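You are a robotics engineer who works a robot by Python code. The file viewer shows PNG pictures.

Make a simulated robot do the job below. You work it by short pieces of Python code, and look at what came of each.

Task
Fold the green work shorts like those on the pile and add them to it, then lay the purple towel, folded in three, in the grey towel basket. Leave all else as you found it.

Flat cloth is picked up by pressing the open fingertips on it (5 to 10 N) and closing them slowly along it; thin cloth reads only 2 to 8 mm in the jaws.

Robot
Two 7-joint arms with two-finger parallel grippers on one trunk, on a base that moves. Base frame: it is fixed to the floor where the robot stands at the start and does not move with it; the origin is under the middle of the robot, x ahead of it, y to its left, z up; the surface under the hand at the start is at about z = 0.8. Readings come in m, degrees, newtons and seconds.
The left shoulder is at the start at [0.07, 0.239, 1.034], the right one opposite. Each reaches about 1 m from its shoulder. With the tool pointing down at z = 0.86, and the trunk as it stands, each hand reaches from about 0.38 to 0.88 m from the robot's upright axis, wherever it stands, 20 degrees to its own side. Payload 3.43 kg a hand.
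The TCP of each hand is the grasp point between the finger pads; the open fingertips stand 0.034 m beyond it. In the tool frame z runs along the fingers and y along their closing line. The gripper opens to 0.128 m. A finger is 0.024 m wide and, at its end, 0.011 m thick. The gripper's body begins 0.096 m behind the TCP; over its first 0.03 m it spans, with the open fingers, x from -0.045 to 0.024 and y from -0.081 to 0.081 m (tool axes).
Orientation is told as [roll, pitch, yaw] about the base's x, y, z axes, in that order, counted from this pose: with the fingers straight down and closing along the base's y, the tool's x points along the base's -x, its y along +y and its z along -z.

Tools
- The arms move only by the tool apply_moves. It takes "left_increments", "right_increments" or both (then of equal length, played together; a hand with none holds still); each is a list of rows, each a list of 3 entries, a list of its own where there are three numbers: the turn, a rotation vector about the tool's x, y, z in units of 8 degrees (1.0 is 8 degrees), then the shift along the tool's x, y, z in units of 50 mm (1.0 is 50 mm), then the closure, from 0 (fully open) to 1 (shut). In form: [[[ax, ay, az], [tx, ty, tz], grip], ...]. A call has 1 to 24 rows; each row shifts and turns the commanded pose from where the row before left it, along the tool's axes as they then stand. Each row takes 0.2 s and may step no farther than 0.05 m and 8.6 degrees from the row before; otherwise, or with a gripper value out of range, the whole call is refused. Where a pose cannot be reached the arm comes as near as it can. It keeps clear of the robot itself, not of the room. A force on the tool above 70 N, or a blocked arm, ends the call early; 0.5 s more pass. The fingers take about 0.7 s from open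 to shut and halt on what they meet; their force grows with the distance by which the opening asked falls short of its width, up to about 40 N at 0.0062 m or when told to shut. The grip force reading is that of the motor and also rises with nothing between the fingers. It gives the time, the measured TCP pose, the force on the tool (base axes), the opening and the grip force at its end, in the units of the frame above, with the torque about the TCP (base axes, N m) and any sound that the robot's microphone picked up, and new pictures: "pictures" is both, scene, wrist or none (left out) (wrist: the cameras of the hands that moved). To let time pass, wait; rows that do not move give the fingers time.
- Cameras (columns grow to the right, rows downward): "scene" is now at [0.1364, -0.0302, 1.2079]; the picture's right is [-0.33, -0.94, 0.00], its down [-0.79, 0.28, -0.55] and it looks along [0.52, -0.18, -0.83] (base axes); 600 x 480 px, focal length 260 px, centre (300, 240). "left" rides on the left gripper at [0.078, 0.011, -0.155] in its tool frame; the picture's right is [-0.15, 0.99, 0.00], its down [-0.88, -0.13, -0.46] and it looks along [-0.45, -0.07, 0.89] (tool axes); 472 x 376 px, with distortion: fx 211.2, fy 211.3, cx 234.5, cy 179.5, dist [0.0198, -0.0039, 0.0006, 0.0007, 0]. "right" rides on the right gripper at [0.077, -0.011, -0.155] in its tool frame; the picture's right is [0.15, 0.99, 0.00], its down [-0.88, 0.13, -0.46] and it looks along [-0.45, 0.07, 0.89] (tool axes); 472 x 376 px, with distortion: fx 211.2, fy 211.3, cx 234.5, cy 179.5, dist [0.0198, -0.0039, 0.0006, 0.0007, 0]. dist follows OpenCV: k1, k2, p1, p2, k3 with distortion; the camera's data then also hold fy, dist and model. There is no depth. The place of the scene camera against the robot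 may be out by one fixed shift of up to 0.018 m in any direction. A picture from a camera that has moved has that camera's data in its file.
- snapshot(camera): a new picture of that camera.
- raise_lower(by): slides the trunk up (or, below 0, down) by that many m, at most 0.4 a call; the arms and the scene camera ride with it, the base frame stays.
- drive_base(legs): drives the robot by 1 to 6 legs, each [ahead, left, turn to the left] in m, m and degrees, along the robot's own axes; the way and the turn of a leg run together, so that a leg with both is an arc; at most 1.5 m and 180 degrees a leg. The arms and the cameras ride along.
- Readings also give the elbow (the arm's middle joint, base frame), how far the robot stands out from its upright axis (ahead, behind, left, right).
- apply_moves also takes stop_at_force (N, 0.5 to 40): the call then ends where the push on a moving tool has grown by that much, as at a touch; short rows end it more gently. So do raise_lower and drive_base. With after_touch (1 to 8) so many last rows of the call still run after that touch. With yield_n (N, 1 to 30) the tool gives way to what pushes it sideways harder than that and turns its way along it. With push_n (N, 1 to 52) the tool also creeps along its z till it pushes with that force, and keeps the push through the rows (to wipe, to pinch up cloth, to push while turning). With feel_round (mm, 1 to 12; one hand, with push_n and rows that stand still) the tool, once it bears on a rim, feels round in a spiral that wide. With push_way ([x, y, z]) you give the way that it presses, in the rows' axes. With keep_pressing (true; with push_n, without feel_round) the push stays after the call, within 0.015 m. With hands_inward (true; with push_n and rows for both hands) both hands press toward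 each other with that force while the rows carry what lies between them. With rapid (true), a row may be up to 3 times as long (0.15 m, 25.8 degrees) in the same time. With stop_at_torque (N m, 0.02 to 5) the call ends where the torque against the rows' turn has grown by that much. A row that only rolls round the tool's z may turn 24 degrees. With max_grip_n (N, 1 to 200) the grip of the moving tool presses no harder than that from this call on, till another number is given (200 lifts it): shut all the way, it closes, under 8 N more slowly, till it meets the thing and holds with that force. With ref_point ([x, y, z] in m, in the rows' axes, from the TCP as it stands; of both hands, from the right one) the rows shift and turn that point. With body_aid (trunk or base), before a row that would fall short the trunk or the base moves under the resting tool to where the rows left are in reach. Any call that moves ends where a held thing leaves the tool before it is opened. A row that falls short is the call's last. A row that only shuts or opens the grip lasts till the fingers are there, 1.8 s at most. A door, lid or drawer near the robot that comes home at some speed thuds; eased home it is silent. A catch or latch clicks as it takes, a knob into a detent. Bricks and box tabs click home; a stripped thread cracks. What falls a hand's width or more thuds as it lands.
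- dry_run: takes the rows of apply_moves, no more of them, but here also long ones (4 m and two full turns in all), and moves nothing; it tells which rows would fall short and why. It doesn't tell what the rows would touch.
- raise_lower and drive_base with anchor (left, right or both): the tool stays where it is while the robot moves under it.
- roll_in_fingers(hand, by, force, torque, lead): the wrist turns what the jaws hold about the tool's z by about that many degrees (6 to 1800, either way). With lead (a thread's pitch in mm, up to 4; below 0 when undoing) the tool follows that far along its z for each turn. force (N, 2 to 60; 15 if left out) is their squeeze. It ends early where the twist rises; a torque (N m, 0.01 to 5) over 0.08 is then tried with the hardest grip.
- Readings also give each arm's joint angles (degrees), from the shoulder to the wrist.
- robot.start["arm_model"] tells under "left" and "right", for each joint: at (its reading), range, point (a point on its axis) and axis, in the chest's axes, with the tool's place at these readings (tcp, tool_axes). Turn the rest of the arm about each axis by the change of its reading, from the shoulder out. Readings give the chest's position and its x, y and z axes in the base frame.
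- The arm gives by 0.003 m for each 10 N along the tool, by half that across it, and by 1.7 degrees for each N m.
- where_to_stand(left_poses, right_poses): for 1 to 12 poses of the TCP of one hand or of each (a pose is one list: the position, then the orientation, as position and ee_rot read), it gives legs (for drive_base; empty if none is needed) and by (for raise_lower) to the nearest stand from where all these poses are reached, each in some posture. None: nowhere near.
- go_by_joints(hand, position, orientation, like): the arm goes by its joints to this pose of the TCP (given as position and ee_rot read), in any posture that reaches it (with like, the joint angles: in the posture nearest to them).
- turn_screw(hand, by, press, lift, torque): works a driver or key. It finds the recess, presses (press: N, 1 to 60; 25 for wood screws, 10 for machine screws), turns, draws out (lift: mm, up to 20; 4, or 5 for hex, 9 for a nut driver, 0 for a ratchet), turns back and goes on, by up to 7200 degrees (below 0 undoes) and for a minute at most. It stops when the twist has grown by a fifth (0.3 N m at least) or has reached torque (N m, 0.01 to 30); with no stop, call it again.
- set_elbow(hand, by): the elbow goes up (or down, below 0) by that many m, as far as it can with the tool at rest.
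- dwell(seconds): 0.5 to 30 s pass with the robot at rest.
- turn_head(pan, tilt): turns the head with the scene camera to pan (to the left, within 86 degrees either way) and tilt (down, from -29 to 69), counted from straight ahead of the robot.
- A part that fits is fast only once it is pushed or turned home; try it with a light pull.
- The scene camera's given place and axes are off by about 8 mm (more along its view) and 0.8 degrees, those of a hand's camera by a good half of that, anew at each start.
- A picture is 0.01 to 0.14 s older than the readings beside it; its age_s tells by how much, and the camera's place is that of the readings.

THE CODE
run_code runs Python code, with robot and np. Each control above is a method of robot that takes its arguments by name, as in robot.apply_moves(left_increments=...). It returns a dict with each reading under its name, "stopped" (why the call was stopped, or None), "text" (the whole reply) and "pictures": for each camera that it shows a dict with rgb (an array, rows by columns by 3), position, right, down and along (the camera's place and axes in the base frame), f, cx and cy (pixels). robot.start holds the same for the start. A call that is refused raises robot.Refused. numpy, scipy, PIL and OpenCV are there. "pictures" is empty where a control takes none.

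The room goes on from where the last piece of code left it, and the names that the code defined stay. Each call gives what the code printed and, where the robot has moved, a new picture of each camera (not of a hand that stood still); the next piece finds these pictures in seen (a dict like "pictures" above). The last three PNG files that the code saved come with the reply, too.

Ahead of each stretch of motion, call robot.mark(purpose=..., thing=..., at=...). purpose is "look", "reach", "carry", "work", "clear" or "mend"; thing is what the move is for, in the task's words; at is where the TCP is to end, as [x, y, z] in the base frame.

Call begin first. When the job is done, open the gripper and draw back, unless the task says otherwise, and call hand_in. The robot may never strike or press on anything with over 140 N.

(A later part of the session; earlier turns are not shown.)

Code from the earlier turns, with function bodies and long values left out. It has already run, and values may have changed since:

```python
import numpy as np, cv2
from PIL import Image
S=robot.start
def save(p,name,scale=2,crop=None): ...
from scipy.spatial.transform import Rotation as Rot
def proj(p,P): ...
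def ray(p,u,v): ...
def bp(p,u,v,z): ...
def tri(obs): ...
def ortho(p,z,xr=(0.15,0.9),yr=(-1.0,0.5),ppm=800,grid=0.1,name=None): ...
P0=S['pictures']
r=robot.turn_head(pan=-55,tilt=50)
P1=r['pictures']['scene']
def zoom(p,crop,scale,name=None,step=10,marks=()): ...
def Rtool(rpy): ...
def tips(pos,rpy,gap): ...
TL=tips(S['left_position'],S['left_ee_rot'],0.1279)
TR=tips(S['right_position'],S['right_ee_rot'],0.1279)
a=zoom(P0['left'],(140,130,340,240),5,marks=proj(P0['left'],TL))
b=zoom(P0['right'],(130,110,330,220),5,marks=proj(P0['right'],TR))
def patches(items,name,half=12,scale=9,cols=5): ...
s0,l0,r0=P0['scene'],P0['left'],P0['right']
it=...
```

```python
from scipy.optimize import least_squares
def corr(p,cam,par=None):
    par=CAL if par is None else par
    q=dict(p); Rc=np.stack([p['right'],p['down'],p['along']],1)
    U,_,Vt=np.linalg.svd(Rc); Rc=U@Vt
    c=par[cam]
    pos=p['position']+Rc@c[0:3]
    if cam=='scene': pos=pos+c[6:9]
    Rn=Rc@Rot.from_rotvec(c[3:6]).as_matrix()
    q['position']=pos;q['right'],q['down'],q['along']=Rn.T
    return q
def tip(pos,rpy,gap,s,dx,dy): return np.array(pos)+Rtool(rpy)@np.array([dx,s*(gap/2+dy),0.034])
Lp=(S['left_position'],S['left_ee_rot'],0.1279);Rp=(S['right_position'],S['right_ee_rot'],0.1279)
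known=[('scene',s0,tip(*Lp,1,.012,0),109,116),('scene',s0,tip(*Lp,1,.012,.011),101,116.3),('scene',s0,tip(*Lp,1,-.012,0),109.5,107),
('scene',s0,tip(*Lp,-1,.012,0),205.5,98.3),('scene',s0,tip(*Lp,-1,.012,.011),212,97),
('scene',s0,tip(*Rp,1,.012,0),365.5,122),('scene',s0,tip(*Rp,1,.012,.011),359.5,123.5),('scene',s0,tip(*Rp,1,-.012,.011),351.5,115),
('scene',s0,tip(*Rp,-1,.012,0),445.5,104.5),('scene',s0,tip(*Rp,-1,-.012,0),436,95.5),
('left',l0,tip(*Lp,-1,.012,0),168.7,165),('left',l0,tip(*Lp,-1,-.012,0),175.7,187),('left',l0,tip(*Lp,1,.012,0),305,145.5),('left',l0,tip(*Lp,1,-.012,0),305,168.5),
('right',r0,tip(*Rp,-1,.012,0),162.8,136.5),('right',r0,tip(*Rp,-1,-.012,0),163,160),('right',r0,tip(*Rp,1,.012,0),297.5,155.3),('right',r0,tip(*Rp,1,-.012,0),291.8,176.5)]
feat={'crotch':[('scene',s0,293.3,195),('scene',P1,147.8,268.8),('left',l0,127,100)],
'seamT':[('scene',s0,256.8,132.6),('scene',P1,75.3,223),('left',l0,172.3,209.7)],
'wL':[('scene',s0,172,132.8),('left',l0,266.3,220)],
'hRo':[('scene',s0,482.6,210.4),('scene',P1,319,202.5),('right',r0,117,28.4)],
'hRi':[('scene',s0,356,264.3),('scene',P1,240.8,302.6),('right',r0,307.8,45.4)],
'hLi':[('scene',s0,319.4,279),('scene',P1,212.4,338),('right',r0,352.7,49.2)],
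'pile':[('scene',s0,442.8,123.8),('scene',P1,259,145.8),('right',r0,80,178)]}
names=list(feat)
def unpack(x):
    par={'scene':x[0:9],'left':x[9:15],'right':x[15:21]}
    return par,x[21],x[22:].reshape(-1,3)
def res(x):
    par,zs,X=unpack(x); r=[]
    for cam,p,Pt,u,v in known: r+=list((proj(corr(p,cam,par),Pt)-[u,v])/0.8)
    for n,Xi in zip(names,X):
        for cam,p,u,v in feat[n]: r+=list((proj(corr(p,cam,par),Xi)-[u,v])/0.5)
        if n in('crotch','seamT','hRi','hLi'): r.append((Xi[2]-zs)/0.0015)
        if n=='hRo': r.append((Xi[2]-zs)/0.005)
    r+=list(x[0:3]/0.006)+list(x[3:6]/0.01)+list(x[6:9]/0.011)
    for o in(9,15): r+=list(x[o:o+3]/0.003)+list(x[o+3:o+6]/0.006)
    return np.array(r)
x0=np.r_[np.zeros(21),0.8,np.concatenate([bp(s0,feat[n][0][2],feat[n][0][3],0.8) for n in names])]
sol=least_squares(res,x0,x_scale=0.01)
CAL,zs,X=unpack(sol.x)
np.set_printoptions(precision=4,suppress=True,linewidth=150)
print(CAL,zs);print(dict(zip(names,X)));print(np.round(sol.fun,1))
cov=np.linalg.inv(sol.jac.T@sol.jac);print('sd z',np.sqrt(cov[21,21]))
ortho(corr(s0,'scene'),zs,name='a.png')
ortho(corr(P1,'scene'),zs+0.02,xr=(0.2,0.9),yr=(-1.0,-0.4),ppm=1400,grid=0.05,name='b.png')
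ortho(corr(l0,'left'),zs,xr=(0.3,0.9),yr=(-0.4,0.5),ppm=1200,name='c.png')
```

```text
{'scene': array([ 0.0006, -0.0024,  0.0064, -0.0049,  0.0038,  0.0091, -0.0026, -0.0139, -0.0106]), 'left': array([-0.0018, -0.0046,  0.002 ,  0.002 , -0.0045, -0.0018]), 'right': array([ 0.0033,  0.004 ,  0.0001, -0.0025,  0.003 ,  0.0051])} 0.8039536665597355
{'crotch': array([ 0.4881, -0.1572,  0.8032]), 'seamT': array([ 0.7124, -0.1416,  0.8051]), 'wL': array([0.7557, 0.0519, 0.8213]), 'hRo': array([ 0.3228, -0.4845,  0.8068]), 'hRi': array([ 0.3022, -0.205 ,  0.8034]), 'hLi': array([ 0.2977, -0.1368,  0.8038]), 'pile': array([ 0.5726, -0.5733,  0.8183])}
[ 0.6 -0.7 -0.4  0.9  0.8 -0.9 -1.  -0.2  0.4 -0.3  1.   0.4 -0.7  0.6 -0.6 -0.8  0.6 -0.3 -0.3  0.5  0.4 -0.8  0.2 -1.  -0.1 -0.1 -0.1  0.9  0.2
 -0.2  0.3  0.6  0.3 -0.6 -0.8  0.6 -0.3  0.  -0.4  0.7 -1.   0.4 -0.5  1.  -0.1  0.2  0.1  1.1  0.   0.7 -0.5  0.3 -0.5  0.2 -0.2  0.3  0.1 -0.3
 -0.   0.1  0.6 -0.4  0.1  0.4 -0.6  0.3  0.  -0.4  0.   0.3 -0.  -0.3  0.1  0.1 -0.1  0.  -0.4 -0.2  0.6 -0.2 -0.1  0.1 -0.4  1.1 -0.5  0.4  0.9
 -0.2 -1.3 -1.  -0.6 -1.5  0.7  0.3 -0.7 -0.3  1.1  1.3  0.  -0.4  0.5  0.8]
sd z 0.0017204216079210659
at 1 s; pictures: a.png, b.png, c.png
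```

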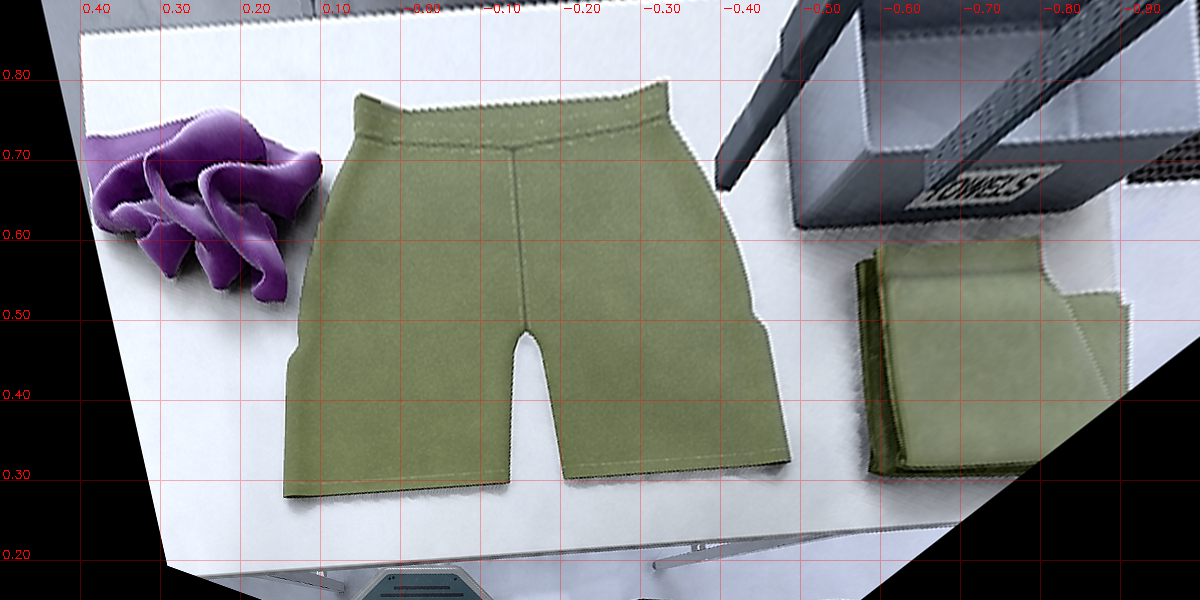

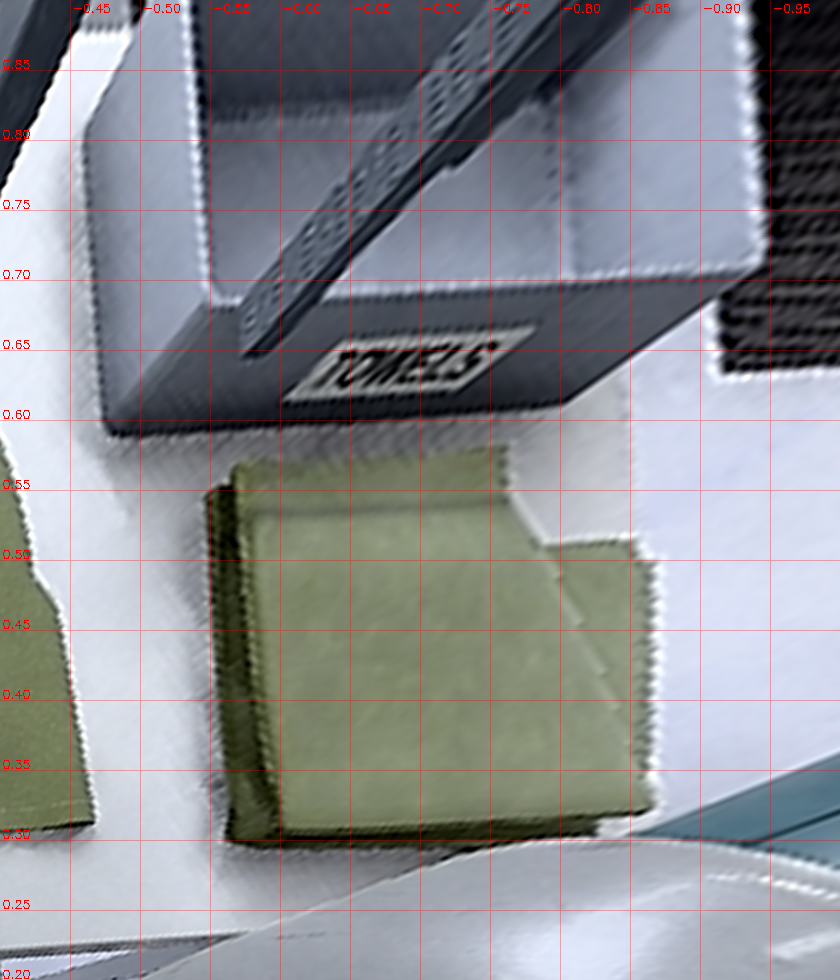

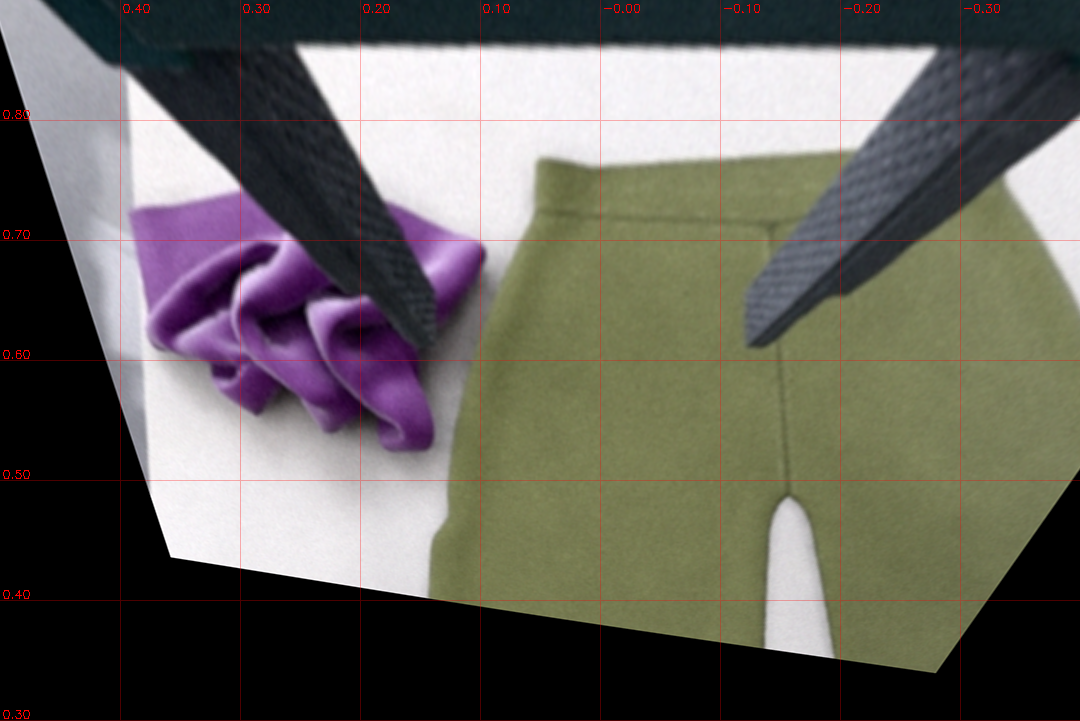

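```python
s0c=corr(s0,'scene');s1c=corr(P1,'scene')
print('leg R foot',bp(s0c,453,301,0.0),bp(s1c,352,275,0.0),'leg L foot',bp(s0c,203,428,0.0))
for z in(0.15,0.25,0.35): print('base front',z,bp(s0c,304,360,z),bp(s0c,240,386,z),bp(s0c,372,398,z))
print('table',[bp(s0c,u,v,0.8) for u,v in[(18,146),(40,476),(300,353),(595,215),(350,73)]])
AM=S['arm_model']
def fk(side,q,full=False):
    m=AM[side]; R=np.eye(3);t=np.zeros(3);pts=[];axs=[]
    for i in range(7):
        a=np.array(m['axis'][i]);a=a/np.linalg.norm(a);p=np.array(m['point'][i])
        pts.append(R@p+t);axs.append(R@a)
        th=np.radians(q[i]-m['at'][i]);K=np.array([[0,-a[2],a[1]],[a[2],0,-a[0]],[-a[1],a[0],0]])
        Ri=np.eye(3)+np.sin(th)*K+(1-np.cos(th))*K@K
        t=R@(p-Ri@p)+t;R=R@Ri
    T0=np.array(m['tool_axes']).T
    out=(R@np.array(m['tcp'])+t,R@T0)
    return out+(np.array(pts),np.array(axs)) if full else out
def ik(side,pos,R,q0,iters=80,wnull=0.3):
    rg=np.array(AM[side]['range']);q=np.array(q0,float);mid=rg.mean(1);hw=(rg[:,1]-rg[:,0])/2
    for k in range(iters):
        p,Rq,pts,axs=fk(side,q,True)
        e=np.r_[pos-p,0.3*Rot.from_matrix(R@Rq.T).as_rotvec()]
        J=np.vstack([np.cross(axs,p-pts).T,0.3*axs.T])
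        Jp=J.T@np.linalg.inv(J@J.T+1e-4*np.eye(6))
        s=(q-mid)/hw
        dq=Jp@e+(np.eye(7)-Jp@J)@(-wnull*0.3*s**7)*(k<iters-10)
        dq*=min(1,0.3/ (np.abs(dq).max()+1e-9))
        q=np.clip(q+np.degrees(dq),rg[:,0]+1,rg[:,1]-1)
        if np.abs(dq).max()<2e-4: break
    p,Rq,pts,axs=fk(side,q,True)
    return q,np.linalg.norm(pos-p),np.degrees(np.linalg.norm(Rot.from_matrix(R@Rq.T).as_rotvec())),pts
print(fk('left',S['left_joint angles']))
zoom(s0,(90,380,260,480),6,'a.png'); zoom(s0,(420,220,600,330),6,'b.png')
```

```text
leg R foot [ 0.3048 -0.877   0.    ] [ 0.3038 -0.8763  0.    ] leg L foot [0.2141 0.3125 0.    ]
base front 0.15 [ 0.2834 -0.1124  0.15  ] [0.2812 0.1277 0.15  ] [ 0.0919 -0.2899  0.15  ]
base front 0.25 [ 0.2695 -0.1061  0.25  ] [0.2675 0.111  0.25  ] [ 0.0964 -0.2666  0.25  ]
base front 0.35 [ 0.2557 -0.0998  0.35  ] [0.2539 0.0943 0.35  ] [ 0.1009 -0.2432  0.35  ]
table [array([0.8639, 0.4063, 0.8   ]), array([0.1818, 0.2523, 0.8   ]), array([ 0.2037, -0.0692,  0.8   ]), array([ 0.2432, -0.6878,  0.8   ]), array([ 0.9185, -0.494 ,  0.8   ])]
(array([ 0.546 ,  0.0211, -0.003 ]), array([[-1.    ,  0.0007,  0.0066],
       [ 0.0007,  1.    , -0.0022],
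       [-0.0067, -0.0022, -1.    ]]))
at 1 s; pictures: a.png, b.png
```

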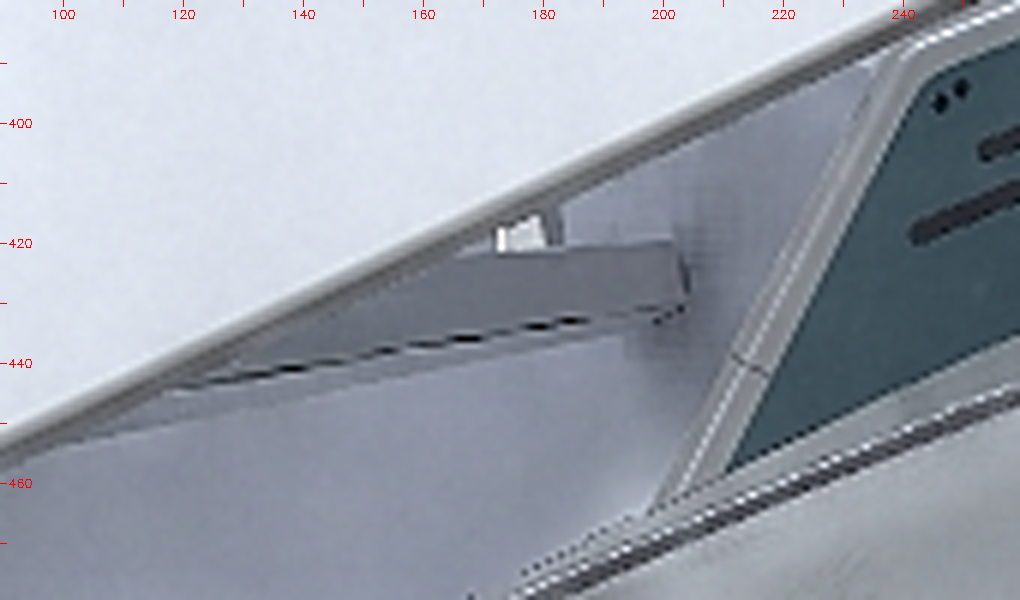

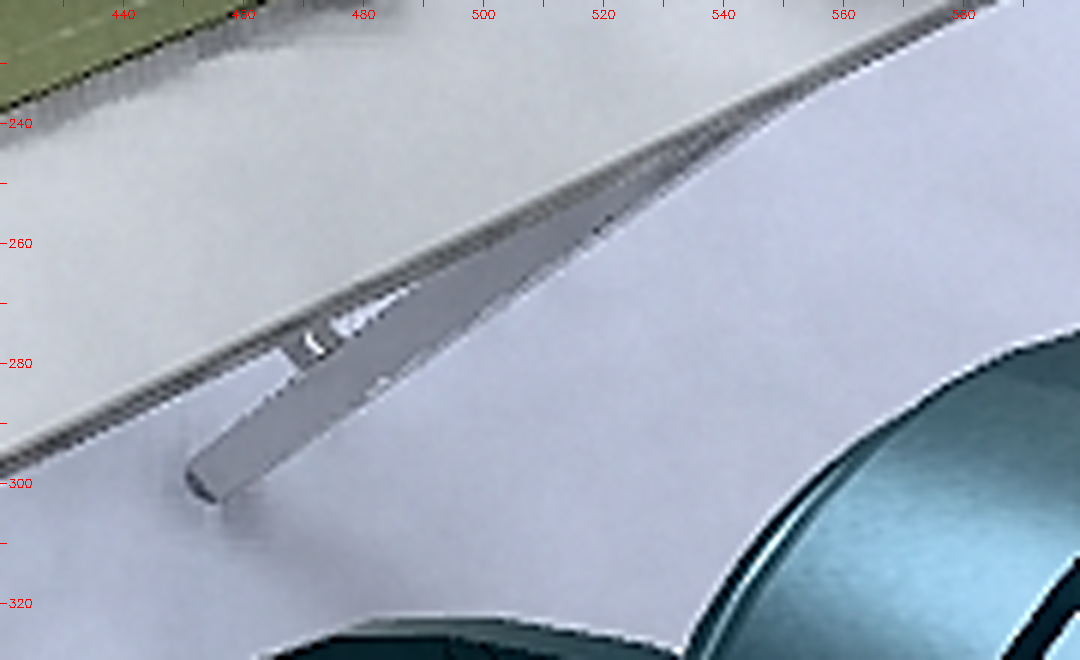

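```python
from scipy.spatial.transform import Slerp
ST=dict(r)   # latest readings
A0=np.radians(3.98); O=np.array([0.4881,-0.1572,0.0])
eu=np.array([np.cos(A0),np.sin(A0),0]);ev=np.array([-np.sin(A0),np.cos(A0),0]);ez=np.array([0,0,1.])
def W(u,v,z): return O+u*eu+v*ev+z*ez
def UV(P): d=np.asarray(P)-O; return np.array([d@eu,d@ev,d[2]])
def Rz(d): return Rot.from_euler('z',d,degrees=True).as_matrix()
def Rax(a,d): return Rot.from_rotvec(np.radians(d)*np.asarray(a)/np.linalg.norm(a)).as_matrix()
RD=np.diag([-1.,1,-1])
def ori(yaw,roll=0,pitch=0):
    # table frame; roll>0: fingers point to the left (+v); pitch>0: fingers point ahead (+u)
    return Rax(eu,roll)@Rax(ev,-pitch)@Rz(yaw+np.degrees(A0))@RD
def rpy(R): return Rot.from_matrix(R@RD.T).as_euler('xyz',degrees=True)
def cur(side): return np.array(ST[side+'_position']),Rtool(ST[side+'_ee_rot'])
def tcp(tipP,R): return np.asarray(tipP)-0.034*R[:,2]
def curtip(side):
    p,R=cur(side); return p+0.034*R[:,2],R
def g_of(gap): return float(np.clip(1-gap/0.128,0,1))
def mkrows(side,poses,start=None):
    p,R=cur(side) if start is None else start; rows=[]
    for P,Rn,g in poses:
        rv=Rot.from_matrix(R.T@Rn).as_rotvec(degrees=True)/8
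        rows.append([rv.tolist(),(R.T@(P-p)/0.05).tolist(),float(g)]); p,R=P,Rn
    return rows
def rowmax(rows): return max(np.linalg.norm(x[0])*8 for x in rows),max(np.linalg.norm(x[1])*0.05 for x in rows)
def upd(r):
    for k,v in r.items():
        if k!='pictures': ST[k]=v
    return r
def show(r=None):
    if r is not None:
        upd(r); print('stopped:',r.get('stopped'),' t',r.get('time_s'))
        for k in r:
            if k not in S and k not in('pictures',): print('  ',k,':',r[k])
    for s in('left','right'):
        t,R=curtip(s); print(s,'tip',t,'uv',UV(t)[:2],'rpy',ST[s+'_ee_rot'],'F',ST[s+'_ft_force'],'gap',ST[s+'_finger_gap'],'gf',ST[s+'_grasp_force'],'q',ST[s+'_joint angles'],'elb',ST[s+'_elbow'])
    print('base',ST['robot x, y, heading'],'chest',ST['chest position'])
def line(a,b,n,g0,g1=None):
    g1=g0 if g1 is None else g1
    sl=Slerp([0,1],Rot.from_matrix([a[1],b[1]]))
    return [(a[0]+(b[0]-a[0])*t,sl(t).as_matrix(),g0+(g1-g0)*t) for t in np.arange(1,n+1)/n]
for (yl,rl,yr,rr) in [(90,-25,-90,0),(90,-25,90,0),(90,0,90,-20),(90,-35,-90,-20),(90,-35,0,0)]:
    RL=ori(yl,rl);RR=ori(yr,rr)
    L=line(cur('left'),(tcp(W(0.24,0.175,0.805),RL),RL),16,0.5)
    Rr=line(cur('right'),(tcp(W(-0.15,0.30,0.805),RR),RR),16,0.5)
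    d=robot.dry_run(left_increments=mkrows('left',L),right_increments=mkrows('right',Rr))
    print((yl,rl,yr,rr),d['text'])
print(d.keys())
```

```text
(90, -25, -90, 0) every row is in reach
(90, -25, 90, 0) every row is in reach
(90, 0, 90, -20) left hand would fall short: row 16 (row 16: the arm would meet the other arm; short by 0.009 m and 3.0 degrees; another posture of the arm reaches the last pose; with body_aid the robot looks for a place from which the rows are in reach)
right hand would fall short: row 15, 16 (row 15: the arm would meet the other arm; short by 0.008 m and 1.0 degrees; another posture of the arm reaches the last pose; with body_aid the robot looks for a place from which the rows are in reach)
(90, -35, -90, -20) every row is in reach
(90, -35, 0, 0) every row is in reach
dict_keys(['stopped', 'text', 'every row is in reach', 'pictures'])
at 1 s; pictures: scene
```

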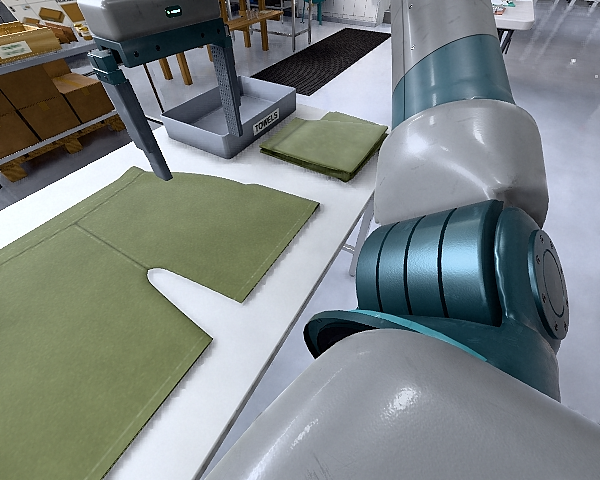

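```python
from scipy.interpolate import PchipInterpolator as PC
ZT=0.800
kv=np.array([0.30,0.272,0.205,0.125,0.05,0,-0.05,-0.12,-0.2,-0.26,-0.29])
kh=np.array([0.0,0.06,0.14,0.22,0.275,0.288,0.268,0.205,0.125,0.062,0.025])
ks=np.r_[0,np.cumsum(np.hypot(np.diff(kv),np.diff(kh)))];ks/=ks[-1]
fv=PC(ks,kv);fh=PC(ks,kh);print(ks)
def arcN(s,r0=-20,r1=55):
    R=ori(-90,np.interp(s,[0,0.5,1],[r0,15,r1])); return tcp(W(-0.128,fv(s),0.803+fh(s)),R),R
def arcF(s,r0=-35,r1=40,rm=-15):
    R=ori(90,np.interp(s,[0,0.5,1],[r0,rm,r1])); return tcp(W(0.222,fv(s)*0.583,0.803+fh(s)*0.57),R),R
def asif(pose,b,dz=0):
    bx,by,bh=b; cx,cy,ch=ST['robot x, y, heading']
    M=Rz(ch-bh); return M@(pose[0]-[bx,by,dz])+[cx,cy,0],M@pose[1]
def dry(L=None,R=None,g=0.5):
    kw={}
    if L is not None: kw['left_increments']=mkrows('left',[(p[0],p[1],g) for p in L])
    if R is not None: kw['right_increments']=mkrows('right',[(p[0],p[1],g) for p in R])
    return robot.dry_run(**kw)['text']
ss=[0,0.1,0.2,0.3,0.4,0.5,0.55,0.6]
print('A',dry([arcF(s) for s in ss],[arcN(s) for s in ss]))
ss=[0.5,0.6,0.7,0.8,0.9,1.0]
for b in [(0,-0.25,0),(0.03,-0.3,0),(0.02,-0.25,-15),(0.02,-0.32,-10),(0.0,-0.2,-20),(0.0,-0.28,-20)]:
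    print(b,dry([asif(arcF(s),b) for s in ss],[asif(arcN(s),b) for s in ss]))
```

```text
[0.     0.0803 0.207  0.3442 0.4571 0.5198 0.5851 0.6994 0.8366 0.9422 1.    ]
A left hand would fall short: row 8 (row 8: joint 2 at its end (1 is at the shoulder); short by 0.009 m and 2.0 degrees; the last pose is in reach with the trunk moved by 0.05 m; with body_aid the robot looks for a place from which the rows are in reach)
(0, -0.25, 0) left hand would fall short: row 6 (row 6: joint 2, 6 at its end (1 is at the shoulder); short by 0.053 m and 11.0 degrees; no clear posture reaches the last pose from here; it does with the base 0.071 m ahead and -0.071 to the left; it does with the tool turned by [2.0, -23.0, -19.0] degrees about the base axes; with body_aid the robot looks for a place from which the rows are in reach)
(0.03, -0.3, 0) right hand would fall short: row 5, 6 (row 5: joint 4 at its end (1 is at the shoulder); short by 0.077 m and 7.0 degrees; another posture of the arm reaches the last pose; with body_aid the robot looks for a place from which the rows are in reach)
(0.02, -0.25, -15) every row is in reach
(0.02, -0.32, -10) every row is in reach
(0.0, -0.2, -20) every row is in reach
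(0.0, -0.28, -20) every row is in reach
at 1 s; pictures: scene
```

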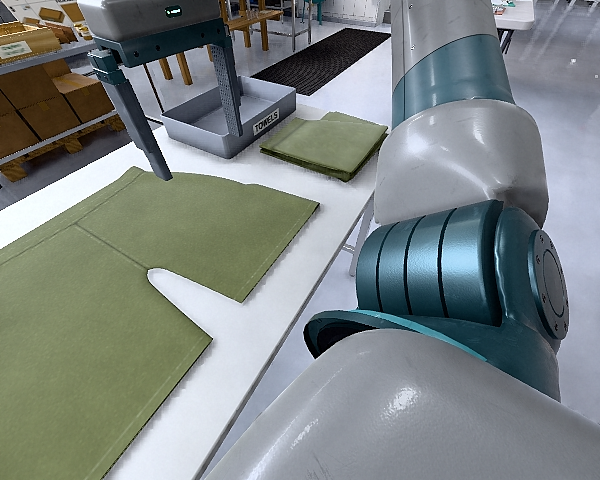

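```python
def smooth(a,b,n,g0,g1=None,lift=0.0):
    g1=g0 if g1 is None else g1
    sl=Slerp([0,1],Rot.from_matrix([a[1],b[1]])); out=[]
    for t in np.arange(1,n+1)/n:
        e=0.5*t+0.5*(3*t*t-2*t**3)
        out.append((a[0]+(b[0]-a[0])*e+ez*lift*4*e*(1-e),sl(e).as_matrix(),g0+(g1-g0)*e))
    return out
def move(L=None,R=None,check=True,**kw):
    a={}
    if L is not None: a['left_increments']=mkrows('left',L)
    if R is not None: a['right_increments']=mkrows('right',R)
    if check:
        d=robot.dry_run(**a)
        if not d['every row is in reach']:
            print('NOT MOVED:',d['text']); return None
    r=robot.apply_moves(**a,**kw); upd(r); return r
robot.mark(purpose='look',thing='green work shorts',at=ST['right_position'])
upd(robot.turn_head(pan=-8,tilt=54))
RL=ori(90,-28);RR=ori(-90,-15)
pL=tcp(W(0.239,0.166,0.845),RL);pR=tcp(W(-0.144,0.289,0.835),RR)
G60=g_of(0.06)
robot.mark(purpose='reach',thing='green work shorts, left waist and hem corners',at=pR.tolist())
r=move(smooth(cur('left'),(pL,RL),16,0,G60,0.02),smooth(cur('right'),(pR,RR),16,0,G60,0.04))
show(r)
```

```text
NOT MOVED: every row is in reach
left tip [0.5532 0.0191 0.9925] uv [0.0772 0.1713] rpy [0.1, 0.1, 0.0] F [-0.1, -0.1, -0.1] gap 0.1279 gf 0.0 q [115.5, 17.7, -89.7, 93.5, -65.2, 96.3, -102.7] elb [0.447, 0.339, 1.214]
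right tip [ 0.4251 -0.3035  0.9883] uv [-0.073  -0.1416] rpy [0.1, 0.1, 0.1] F [-0.4, 0.7, -0.5] gap 0.1279 gf 0.0 q [134.7, 58.9, -105.1, 124.4, -58.3, 97.0, -115.6] elb [0.253, -0.59, 1.203]
base [0.0002, 0.0038, 0.2] chest [0.0038, -0.0013, 1.0335]
at 3 s; pictures: scene
```

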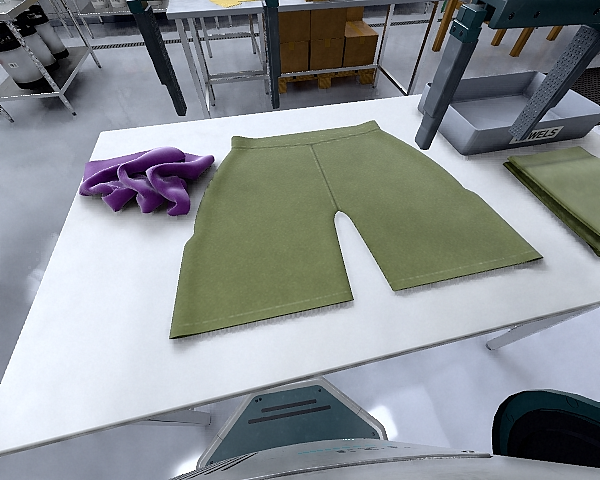

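```python
P2=seen['scene']
def move(L=None,R=None,check=True,**kw):
    a={}
    if L is not None: a['left_increments']=mkrows('left',L)
    if R is not None: a['right_increments']=mkrows('right',R)
    if check:
        d=robot.dry_run(**a)
        if 'short' in d['text']:
            print('NOT MOVED:',d['text']); return None
    r=robot.apply_moves(**a,**kw); upd(r); return r
robot.mark(purpose='reach',thing='green work shorts, left waist and hem corners',at=pR.tolist())
r=move(smooth(cur('left'),(pL,RL),16,0,G60,0.02),smooth(cur('right'),(pR,RR),16,0,G60,0.04))
show(r)
```

```text
stopped: None  t 8.4
   left joints allow a turn about the tool's z of : [130.0, -240.0]
   right joints allow a turn about the tool's z of : [80.0, -200.0]
left tip [0.7141 0.0253 0.8458] uv [0.2381 0.1664] rpy [-0.2, 28.1, 93.6] F [-0.4, 0.4, -0.1] gap 0.0603 gf 0.2 q [99.6, 25.5, -98.4, 77.8, -63.8, 64.8, -38.9] elb [0.466, 0.394, 1.095]
right tip [0.3241 0.1216 0.8349] uv [-0.1442  0.2895] rpy [0.2, -15.3, -86.2] F [-0.6, 0.0, -1.3] gap 0.0597 gf 0.1 q [117.2, -14.3, -98.7, 109.8, -63.0, 81.7, 22.5] elb [0.434, -0.102, 1.215]
base [0.0002, 0.0038, 0.2] chest [0.0044, 0.0014, 1.0329]
at 8 s; pictures: scene, right, left
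```

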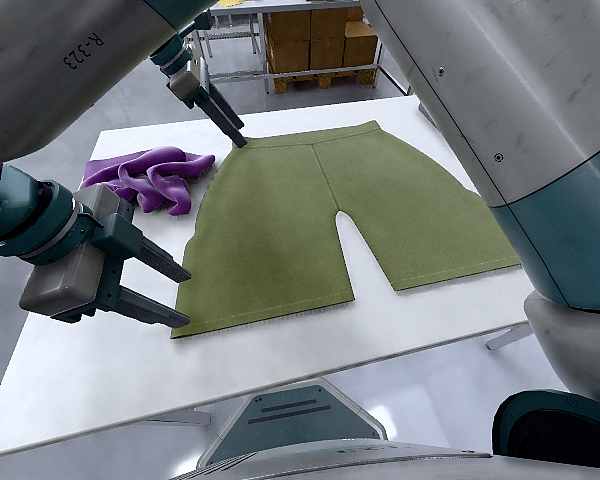

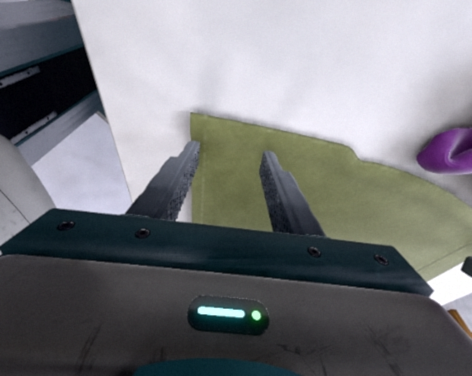

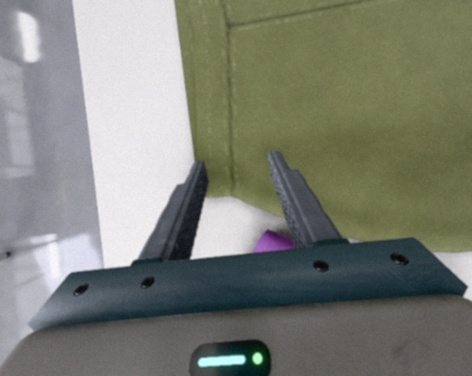

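```python
Q={k:corr(v,k) for k,v in seen.items()}
print('hLo',UV(bp(Q['right'],190,112,0.807)),UV(tri([(Q['right'],190.3,112),(corr(s0,'scene'),136,354.5)])[0]))
print('wL',UV(tri([(Q['left'],199,197),(corr(l0,'left'),266.3,220)])[0]))
def contacts(side,z):
    p,R=cur(side); T=tips(p,ST[side+'_ee_rot'],ST[side+'_finger_gap']); T[:,2]+=z-T[:,2].min(); return T
a=zoom(Q['left'],(150,110,340,230),5,marks=proj(Q['left'],contacts('left',0.806)))
b=zoom(Q['right'],(150,80,340,200),5,marks=proj(Q['right'],contacts('right',0.804)))
Image.fromarray(np.vstack([a,b])).save('a.png')
zoom(seen['scene'],(120,0,280,160),6,'b.png')
```

```text
hLo [-0.1884  0.3166  0.807 ] [-0.1884  0.3162  0.8059]
wL [0.2877 0.1907 0.8133]
at 8 s; pictures: a.png, b.png
```

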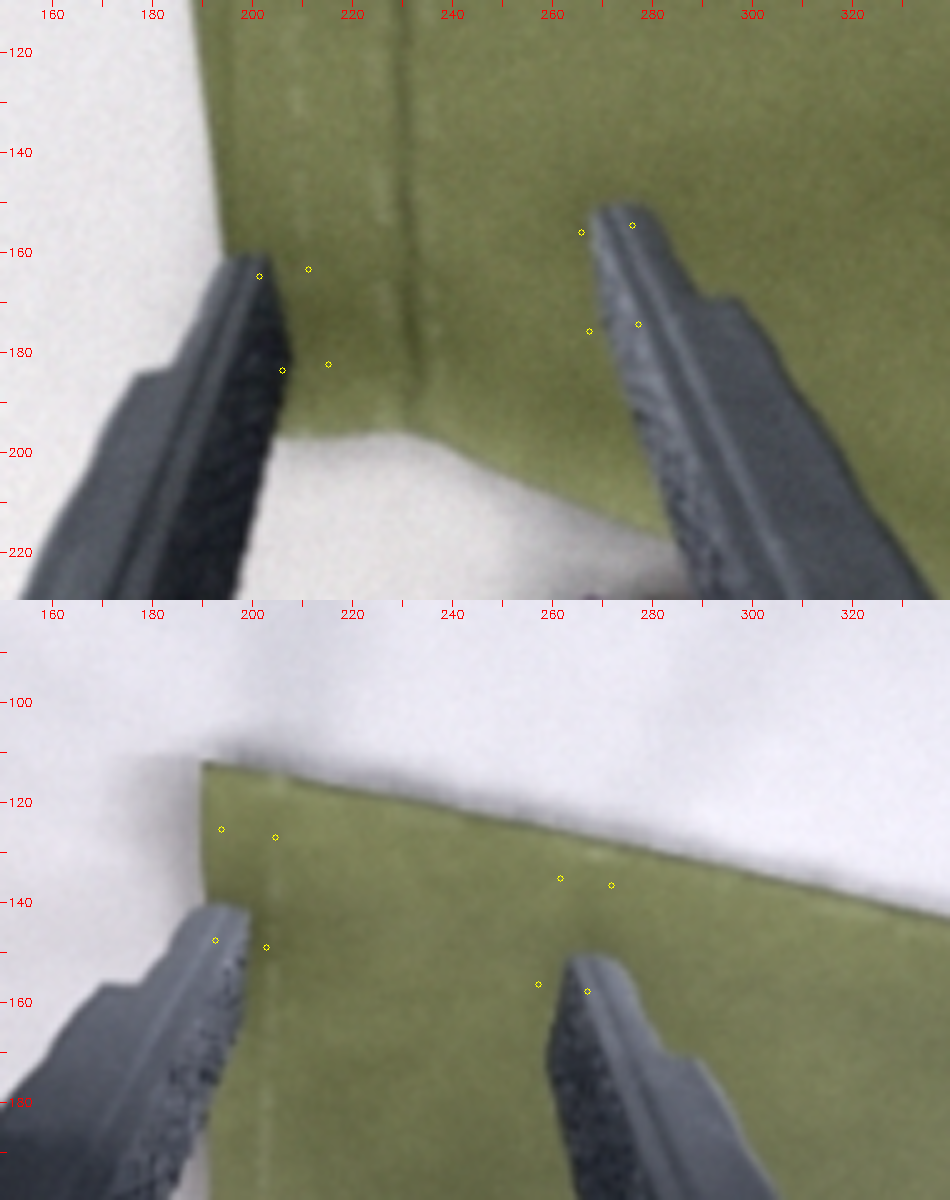

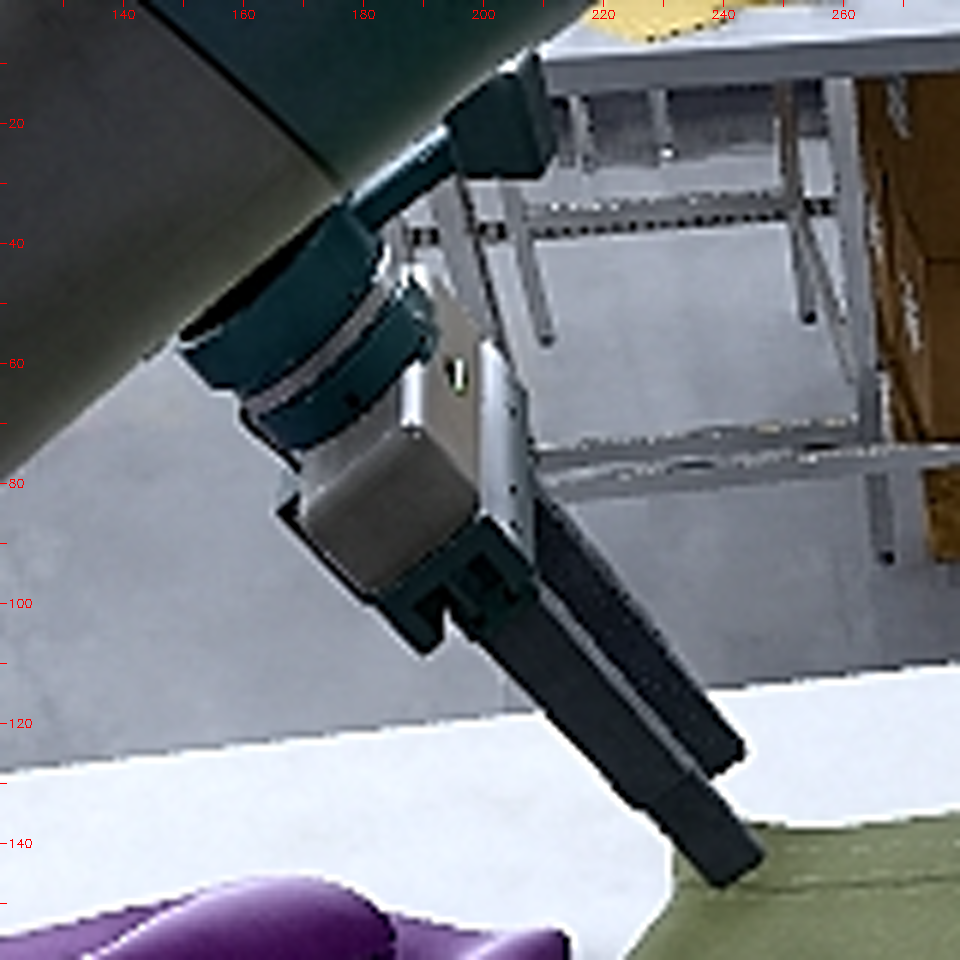

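```python
def lowz(side):
    return tips(cur(side)[0],ST[side+'_ee_rot'],ST[side+'_finger_gap'])[:,2].min()
print(lowz('left'),lowz('right'))
tL=(tcp(W(0.241,0.168,0.800+0.012*np.sin(np.radians(28))),RL),RL)
tR=(tcp(W(-0.144,0.290,0.800+0.012*np.sin(np.radians(15))),RR),RR)
robot.mark(purpose='reach',thing='green work shorts, left waist and hem corners',at=tR[0].tolist())
r=move(line(cur('left'),tL,8,G60),line(cur('right'),tR,8,G60),stop_at_force=6)
show(r);print(lowz('left'),lowz('right'));print(r['text'])
```

```text
0.8400290177314704 0.8316012317285498
stopped: stopped in row 8 (right hand): the force on the tool changed by as much as was asked; the commanded pose now lies on the row's line, as far along as the tool got  t 10.9
   left joints allow a turn about the tool's z of : [130.0, -240.0]
   right joints allow a turn about the tool's z of : [80.0, -200.0]
   stopped in row 8 (right hand) : the force on the tool changed by as much as was asked; the commanded pose now lies on the row's line, as far along as the tool got
left tip [0.7164 0.0269 0.8092] uv [0.2405 0.1678] rpy [-0.2, 28.2, 94.1] F [-0.4, 0.7, 2.2] gap 0.0603 gf 0.0 q [97.1, 25.6, -100.0, 78.1, -65.1, 61.6, -39.4] elb [0.468, 0.395, 1.078]
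right tip [0.3234 0.122  0.8057] uv [-0.1449  0.29  ] rpy [-0.3, -14.8, -86.1] F [0.0, 0.4, 1.0] gap 0.0597 gf 0.2 q [114.6, -15.1, -101.4, 110.5, -65.9, 79.3, 23.6] elb [0.441, -0.097, 1.197]
base [0.0002, 0.0038, 0.2] chest [0.0043, 0.0014, 1.034]
0.8034386653069359 0.8024563132871817
time_s: 10.9
left_position: [0.7151, 0.0429, 0.8392]
left_ee_rot: [-0.2, 28.2, 94.1]
left_ft_force: [-0.4, 0.7, 2.2]
left_moment: [-0.06, -0.1, -0.02]
left_finger_gap: 0.0603
left_grasp_force: 0.0
left_joint angles: [97.1, 25.6, -100.0, 78.1, -65.1, 61.6, -39.4]
left_elbow: [0.468, 0.395, 1.078]
right_position: [0.323, 0.1307, 0.8386]
right_ee_rot: [-0.3, -14.8, -86.1]
right_ft_force: [0.0, 0.4, 1.0]
right_moment: [-0.12, -0.1, 0.04]
right_finger_gap: 0.0597
right_grasp_force: 0.2
right_joint angles: [114.6, -15.1, -101.4, 110.5, -65.9, 79.3, 23.6]
right_elbow: [0.441, -0.097, 1.197]
left joints allow a turn about the tool's z of: [130.0, -240.0]
right joints allow a turn about the tool's z of: [80.0, -200.0]
trunk travel left (down, up): [-0.515, 0.425]
robot x, y, heading: [0.0002, 0.0038, 0.2]
stands out: [0.78, 0.3, 0.48, 0.31]
chest position: [0.0043, 0.0014, 1.034]
chest axes: [[1.0, 0.0, -0.0041], [0.0, 1.0, -0.0014], [0.0041, 0.0014, 1.0]]
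head pan, tilt: [-8.0, 53.9]
stopped in row 8 (right hand): the force on the tool changed by as much as was asked; the commanded pose now lies on the row's line, as far along as the tool got
at 11 s; pictures: scene, right, left
```

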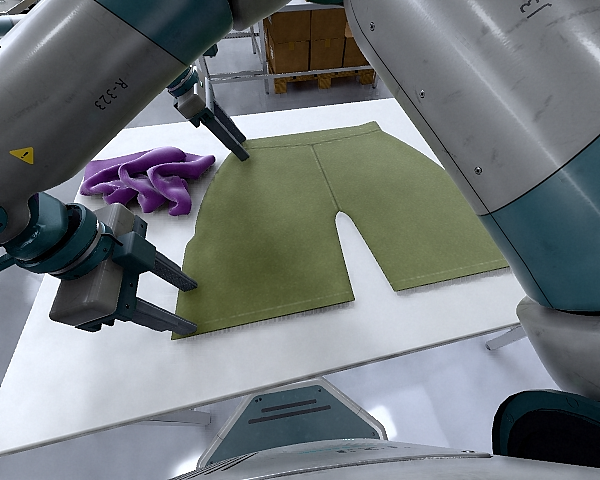

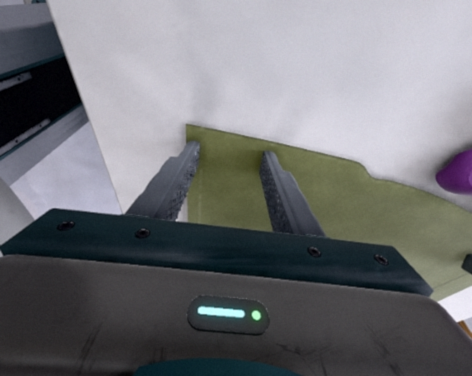

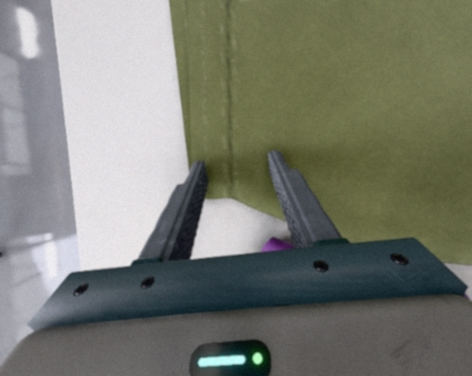

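```python
def pinch_rows(side,gap0,shift,n=10,pre=3,post=2):
    p,R=cur(side); out=[(p,R,g_of(gap0))]*pre
    for k in range(1,n+1): out.append((p+np.asarray(shift)*k/n,R,g_of(gap0*(1-k/n))))
    return out+[out[-1]]*post
robot.mark(purpose='reach',thing='green work shorts, pinch at the left waist and hem corners',at=(cur('right')[0]+0.026*eu).tolist())
r=move(pinch_rows('left',0.06,-0.026*eu),pinch_rows('right',0.06,0.026*eu),push_n=7)
show(r);print(lowz('left'),lowz('right'))
a=zoom(robot.snapshot(camera='left')['pictures']['left'],(150,100,340,230),5)
b=zoom(robot.snapshot(camera='right')['pictures']['right'],(150,80,340,210),5)
Image.fromarray(np.vstack([a,b])).save('a.png')
```

```text
stopped: None  t 14.0
   left_mean force : [2.39, 0.47, 6.8]
   right_mean force : [-2.54, -0.35, 7.04]
   left joints allow a turn about the tool's z of : [140.0, -240.0]
   right joints allow a turn about the tool's z of : [90.0, -200.0]
left tip [0.6917 0.0221 0.8088] uv [0.2155 0.1647] rpy [-0.5, 28.4, 94.2] F [2.4, 0.4, 6.4] gap 0.0041 gf 39.7 q [97.8, 27.4, -100.7, 84.5, -67.1, 59.2, -34.7] elb [0.462, 0.408, 1.082]
right tip [0.3492 0.1237 0.8055] uv [-0.119   0.2898] rpy [-0.3, -14.9, -86.0] F [-2.7, -0.3, 6.6] gap 0.0061 gf 13.4 q [113.7, -14.0, -102.5, 107.4, -66.5, 80.6, 19.5] elb [0.447, -0.105, 1.192]
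base [0.0002, 0.0038, 0.2] chest [0.0035, 0.0012, 1.0341]
0.8029854213079599 0.8023869784396267
at 14 s; pictures: scene, right, left, a.png
```

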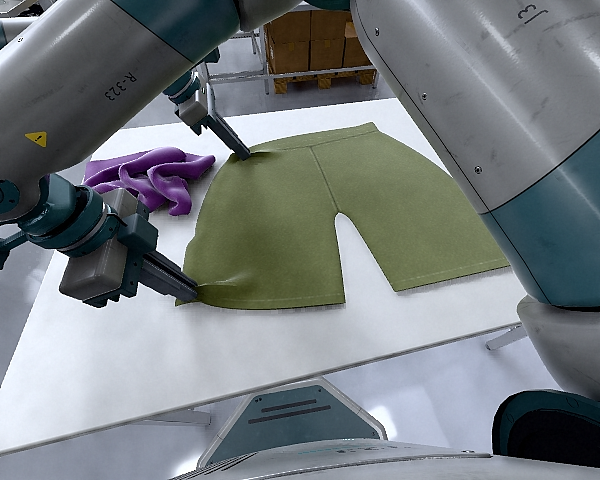

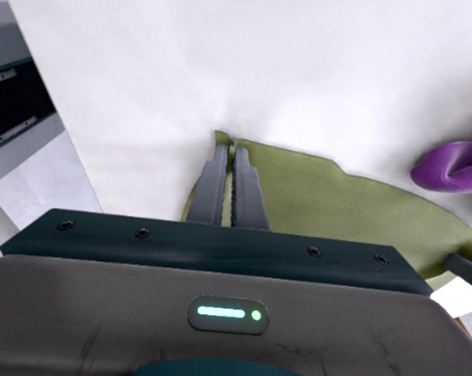

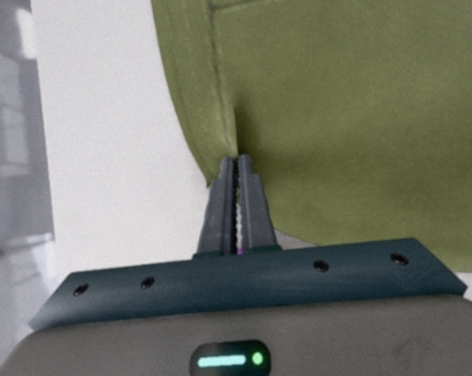

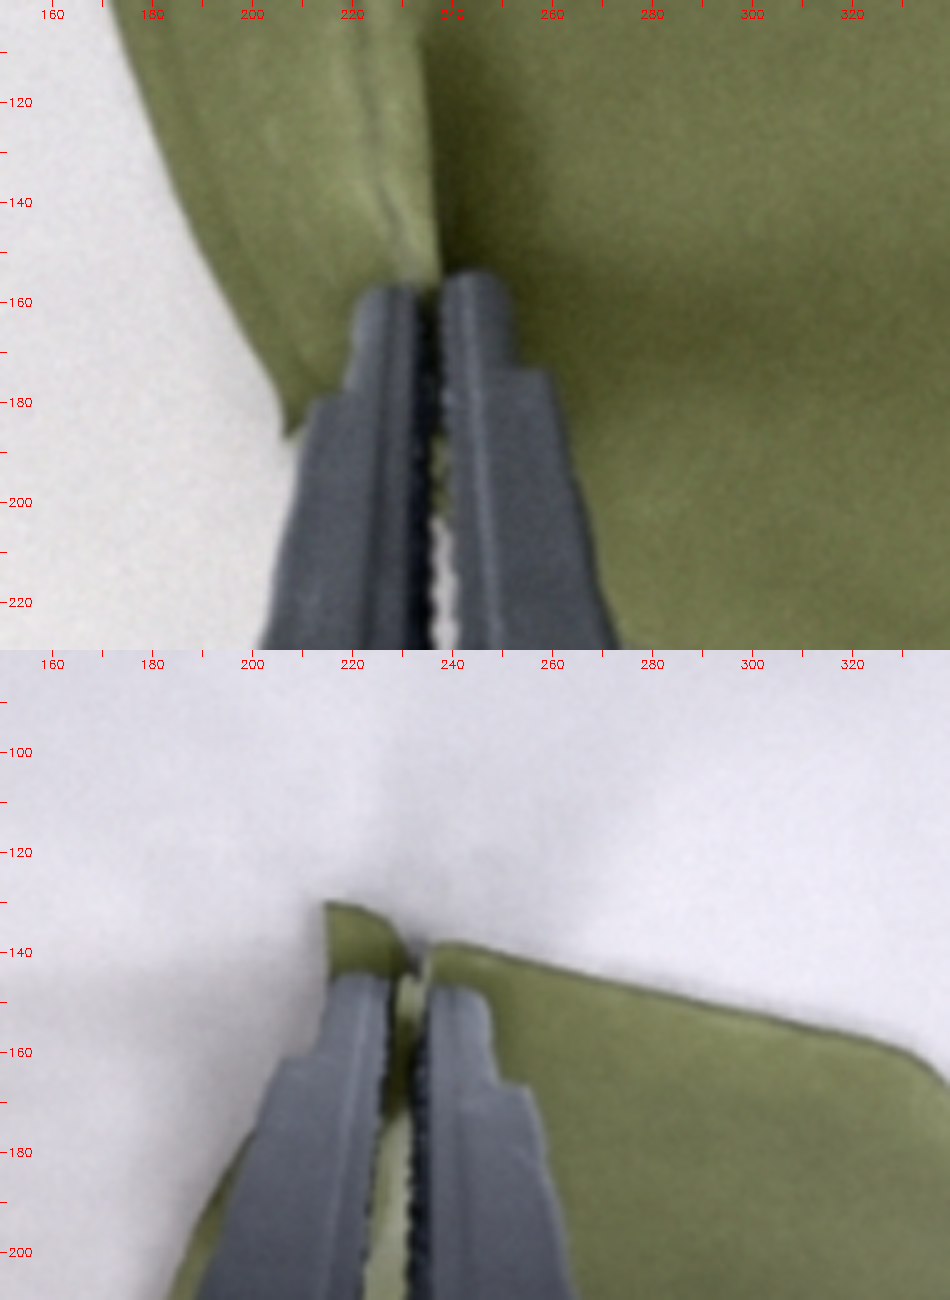

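```python
def arcN(s,r0=-15,r1=55,rm=15):
    R=ori(-90,np.interp(s,[0,0.52,1],[r0,rm,r1])); return tcp(W(-0.119,fv(s)*0.29/0.30,0.806+fh(s)*0.945),R),R
def arcF(s,r0=-28,r1=38,rm=-12):
    R=ori(90,np.interp(s,[0,0.52,1],[r0,rm,r1])); return tcp(W(0.2155,fv(s)*0.55,0.809+fh(s)*0.5),R),R
def ease(n):
    t=np.arange(1,n+1)/n; return 0.5*t+0.5*(3*t*t-2*t**3)
ss=ease(16)*0.52
robot.mark(purpose='work',thing='green work shorts, fold left leg over the right',at=arcN(0.52)[0].tolist())
r=move([arcF(s)+(1.0,) for s in ss],[arcN(s)+(1.0,) for s in ss])
show(r)
```

```text
stopped: None  t 18.6
   left joints allow a turn about the tool's z of : [140.0, -220.0]
   right joints allow a turn about the tool's z of : [210.0, -180.0]
left tip [ 0.7038 -0.1429  0.9468] uv [ 0.2162 -0.0007] rpy [0.3, 11.7, 93.9] F [-0.4, 0.2, 0.0] gap 0.0038 gf 39.6 q [109.7, -6.3, -99.3, 46.8, -61.3, 85.5, -33.6] elb [0.469, 0.16, 1.172]
right tip [ 0.3701 -0.1663  1.0748] uv [-0.1183 -0.0009] rpy [0.1, 15.1, -85.8] F [1.1, -0.4, -1.6] gap 0.0049 gf 40.0 q [123.2, 49.1, -74.2, 123.7, -45.0, 93.9, -8.6] elb [0.32, -0.543, 1.208]
base [0.0002, 0.0038, 0.2] chest [0.0044, -0.0015, 1.034]
at 19 s; pictures: scene, right, left
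```

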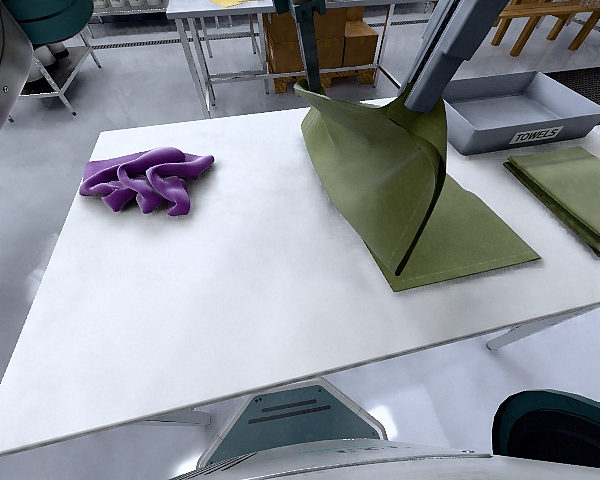

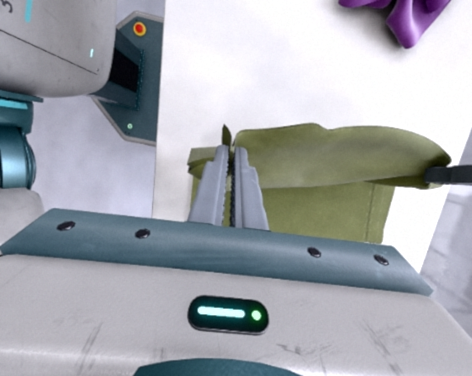

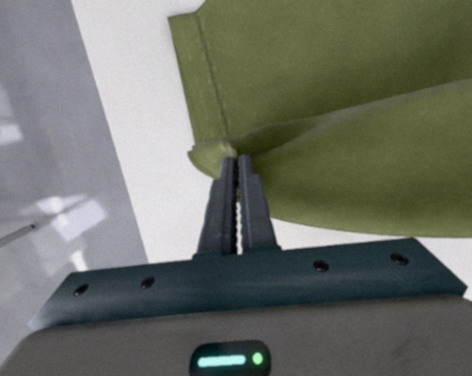

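```python
P3=dict(seen)
def leg_to(b):
    cx,cy,ch=ST['robot x, y, heading']; d=Rz(-ch)@np.array([b[0]-cx,b[1]-cy,0]); th=np.radians(b[2]-ch)
    if abs(th)<1e-4: return [float(d[0]),float(d[1]),0.0]
    M=np.array([[np.sin(th),-(1-np.cos(th))],[1-np.cos(th),np.sin(th)]])/th
    a=np.linalg.solve(M,d[:2]); return [float(a[0]),float(a[1]),float(b[2]-ch)]
B=(0.0,-0.29,-16)
ss=[0.52,0.6,0.7,0.8,0.9,1.0]
t=dry([asif(arcF(s),B) for s in ss],[asif(arcN(s),B) for s in ss],1.0);print(t,leg_to(B))
if 'short' not in t:
    robot.mark(purpose='work',thing='green work shorts, fold left leg over the right',at=ST['right_position'])
    r=robot.drive_base(legs=[leg_to(B)],anchor='both'); show(r)
```

```text
every row is in reach [0.04031726807144237, -0.29201088343498227, -16.2]
stopped: None  t 26.8
left tip [ 0.7034 -0.1388  0.9469] uv [0.2161 0.0034] rpy [0.7, 11.9, 94.3] F [0.0, 0.4, -0.2] gap 0.0038 gf 39.9 q [118.9, 52.6, -106.5, 89.3, -65.8, 87.6, -34.4] elb [0.464, 0.155, 1.164]
right tip [ 0.3702 -0.1642  1.0747] uv [-0.1181  0.0012] rpy [0.1, 14.9, -85.8] F [0.7, 0.3, -1.0] gap 0.0049 gf 40.3 q [126.6, -5.2, -77.0, 94.9, -52.1, 79.5, -4.2] elb [0.343, -0.569, 1.292]
base [-0.0014, -0.296, -15.7] chest [0.0037, -0.2947, 1.0334]
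at 27 s; pictures: scene, left
```

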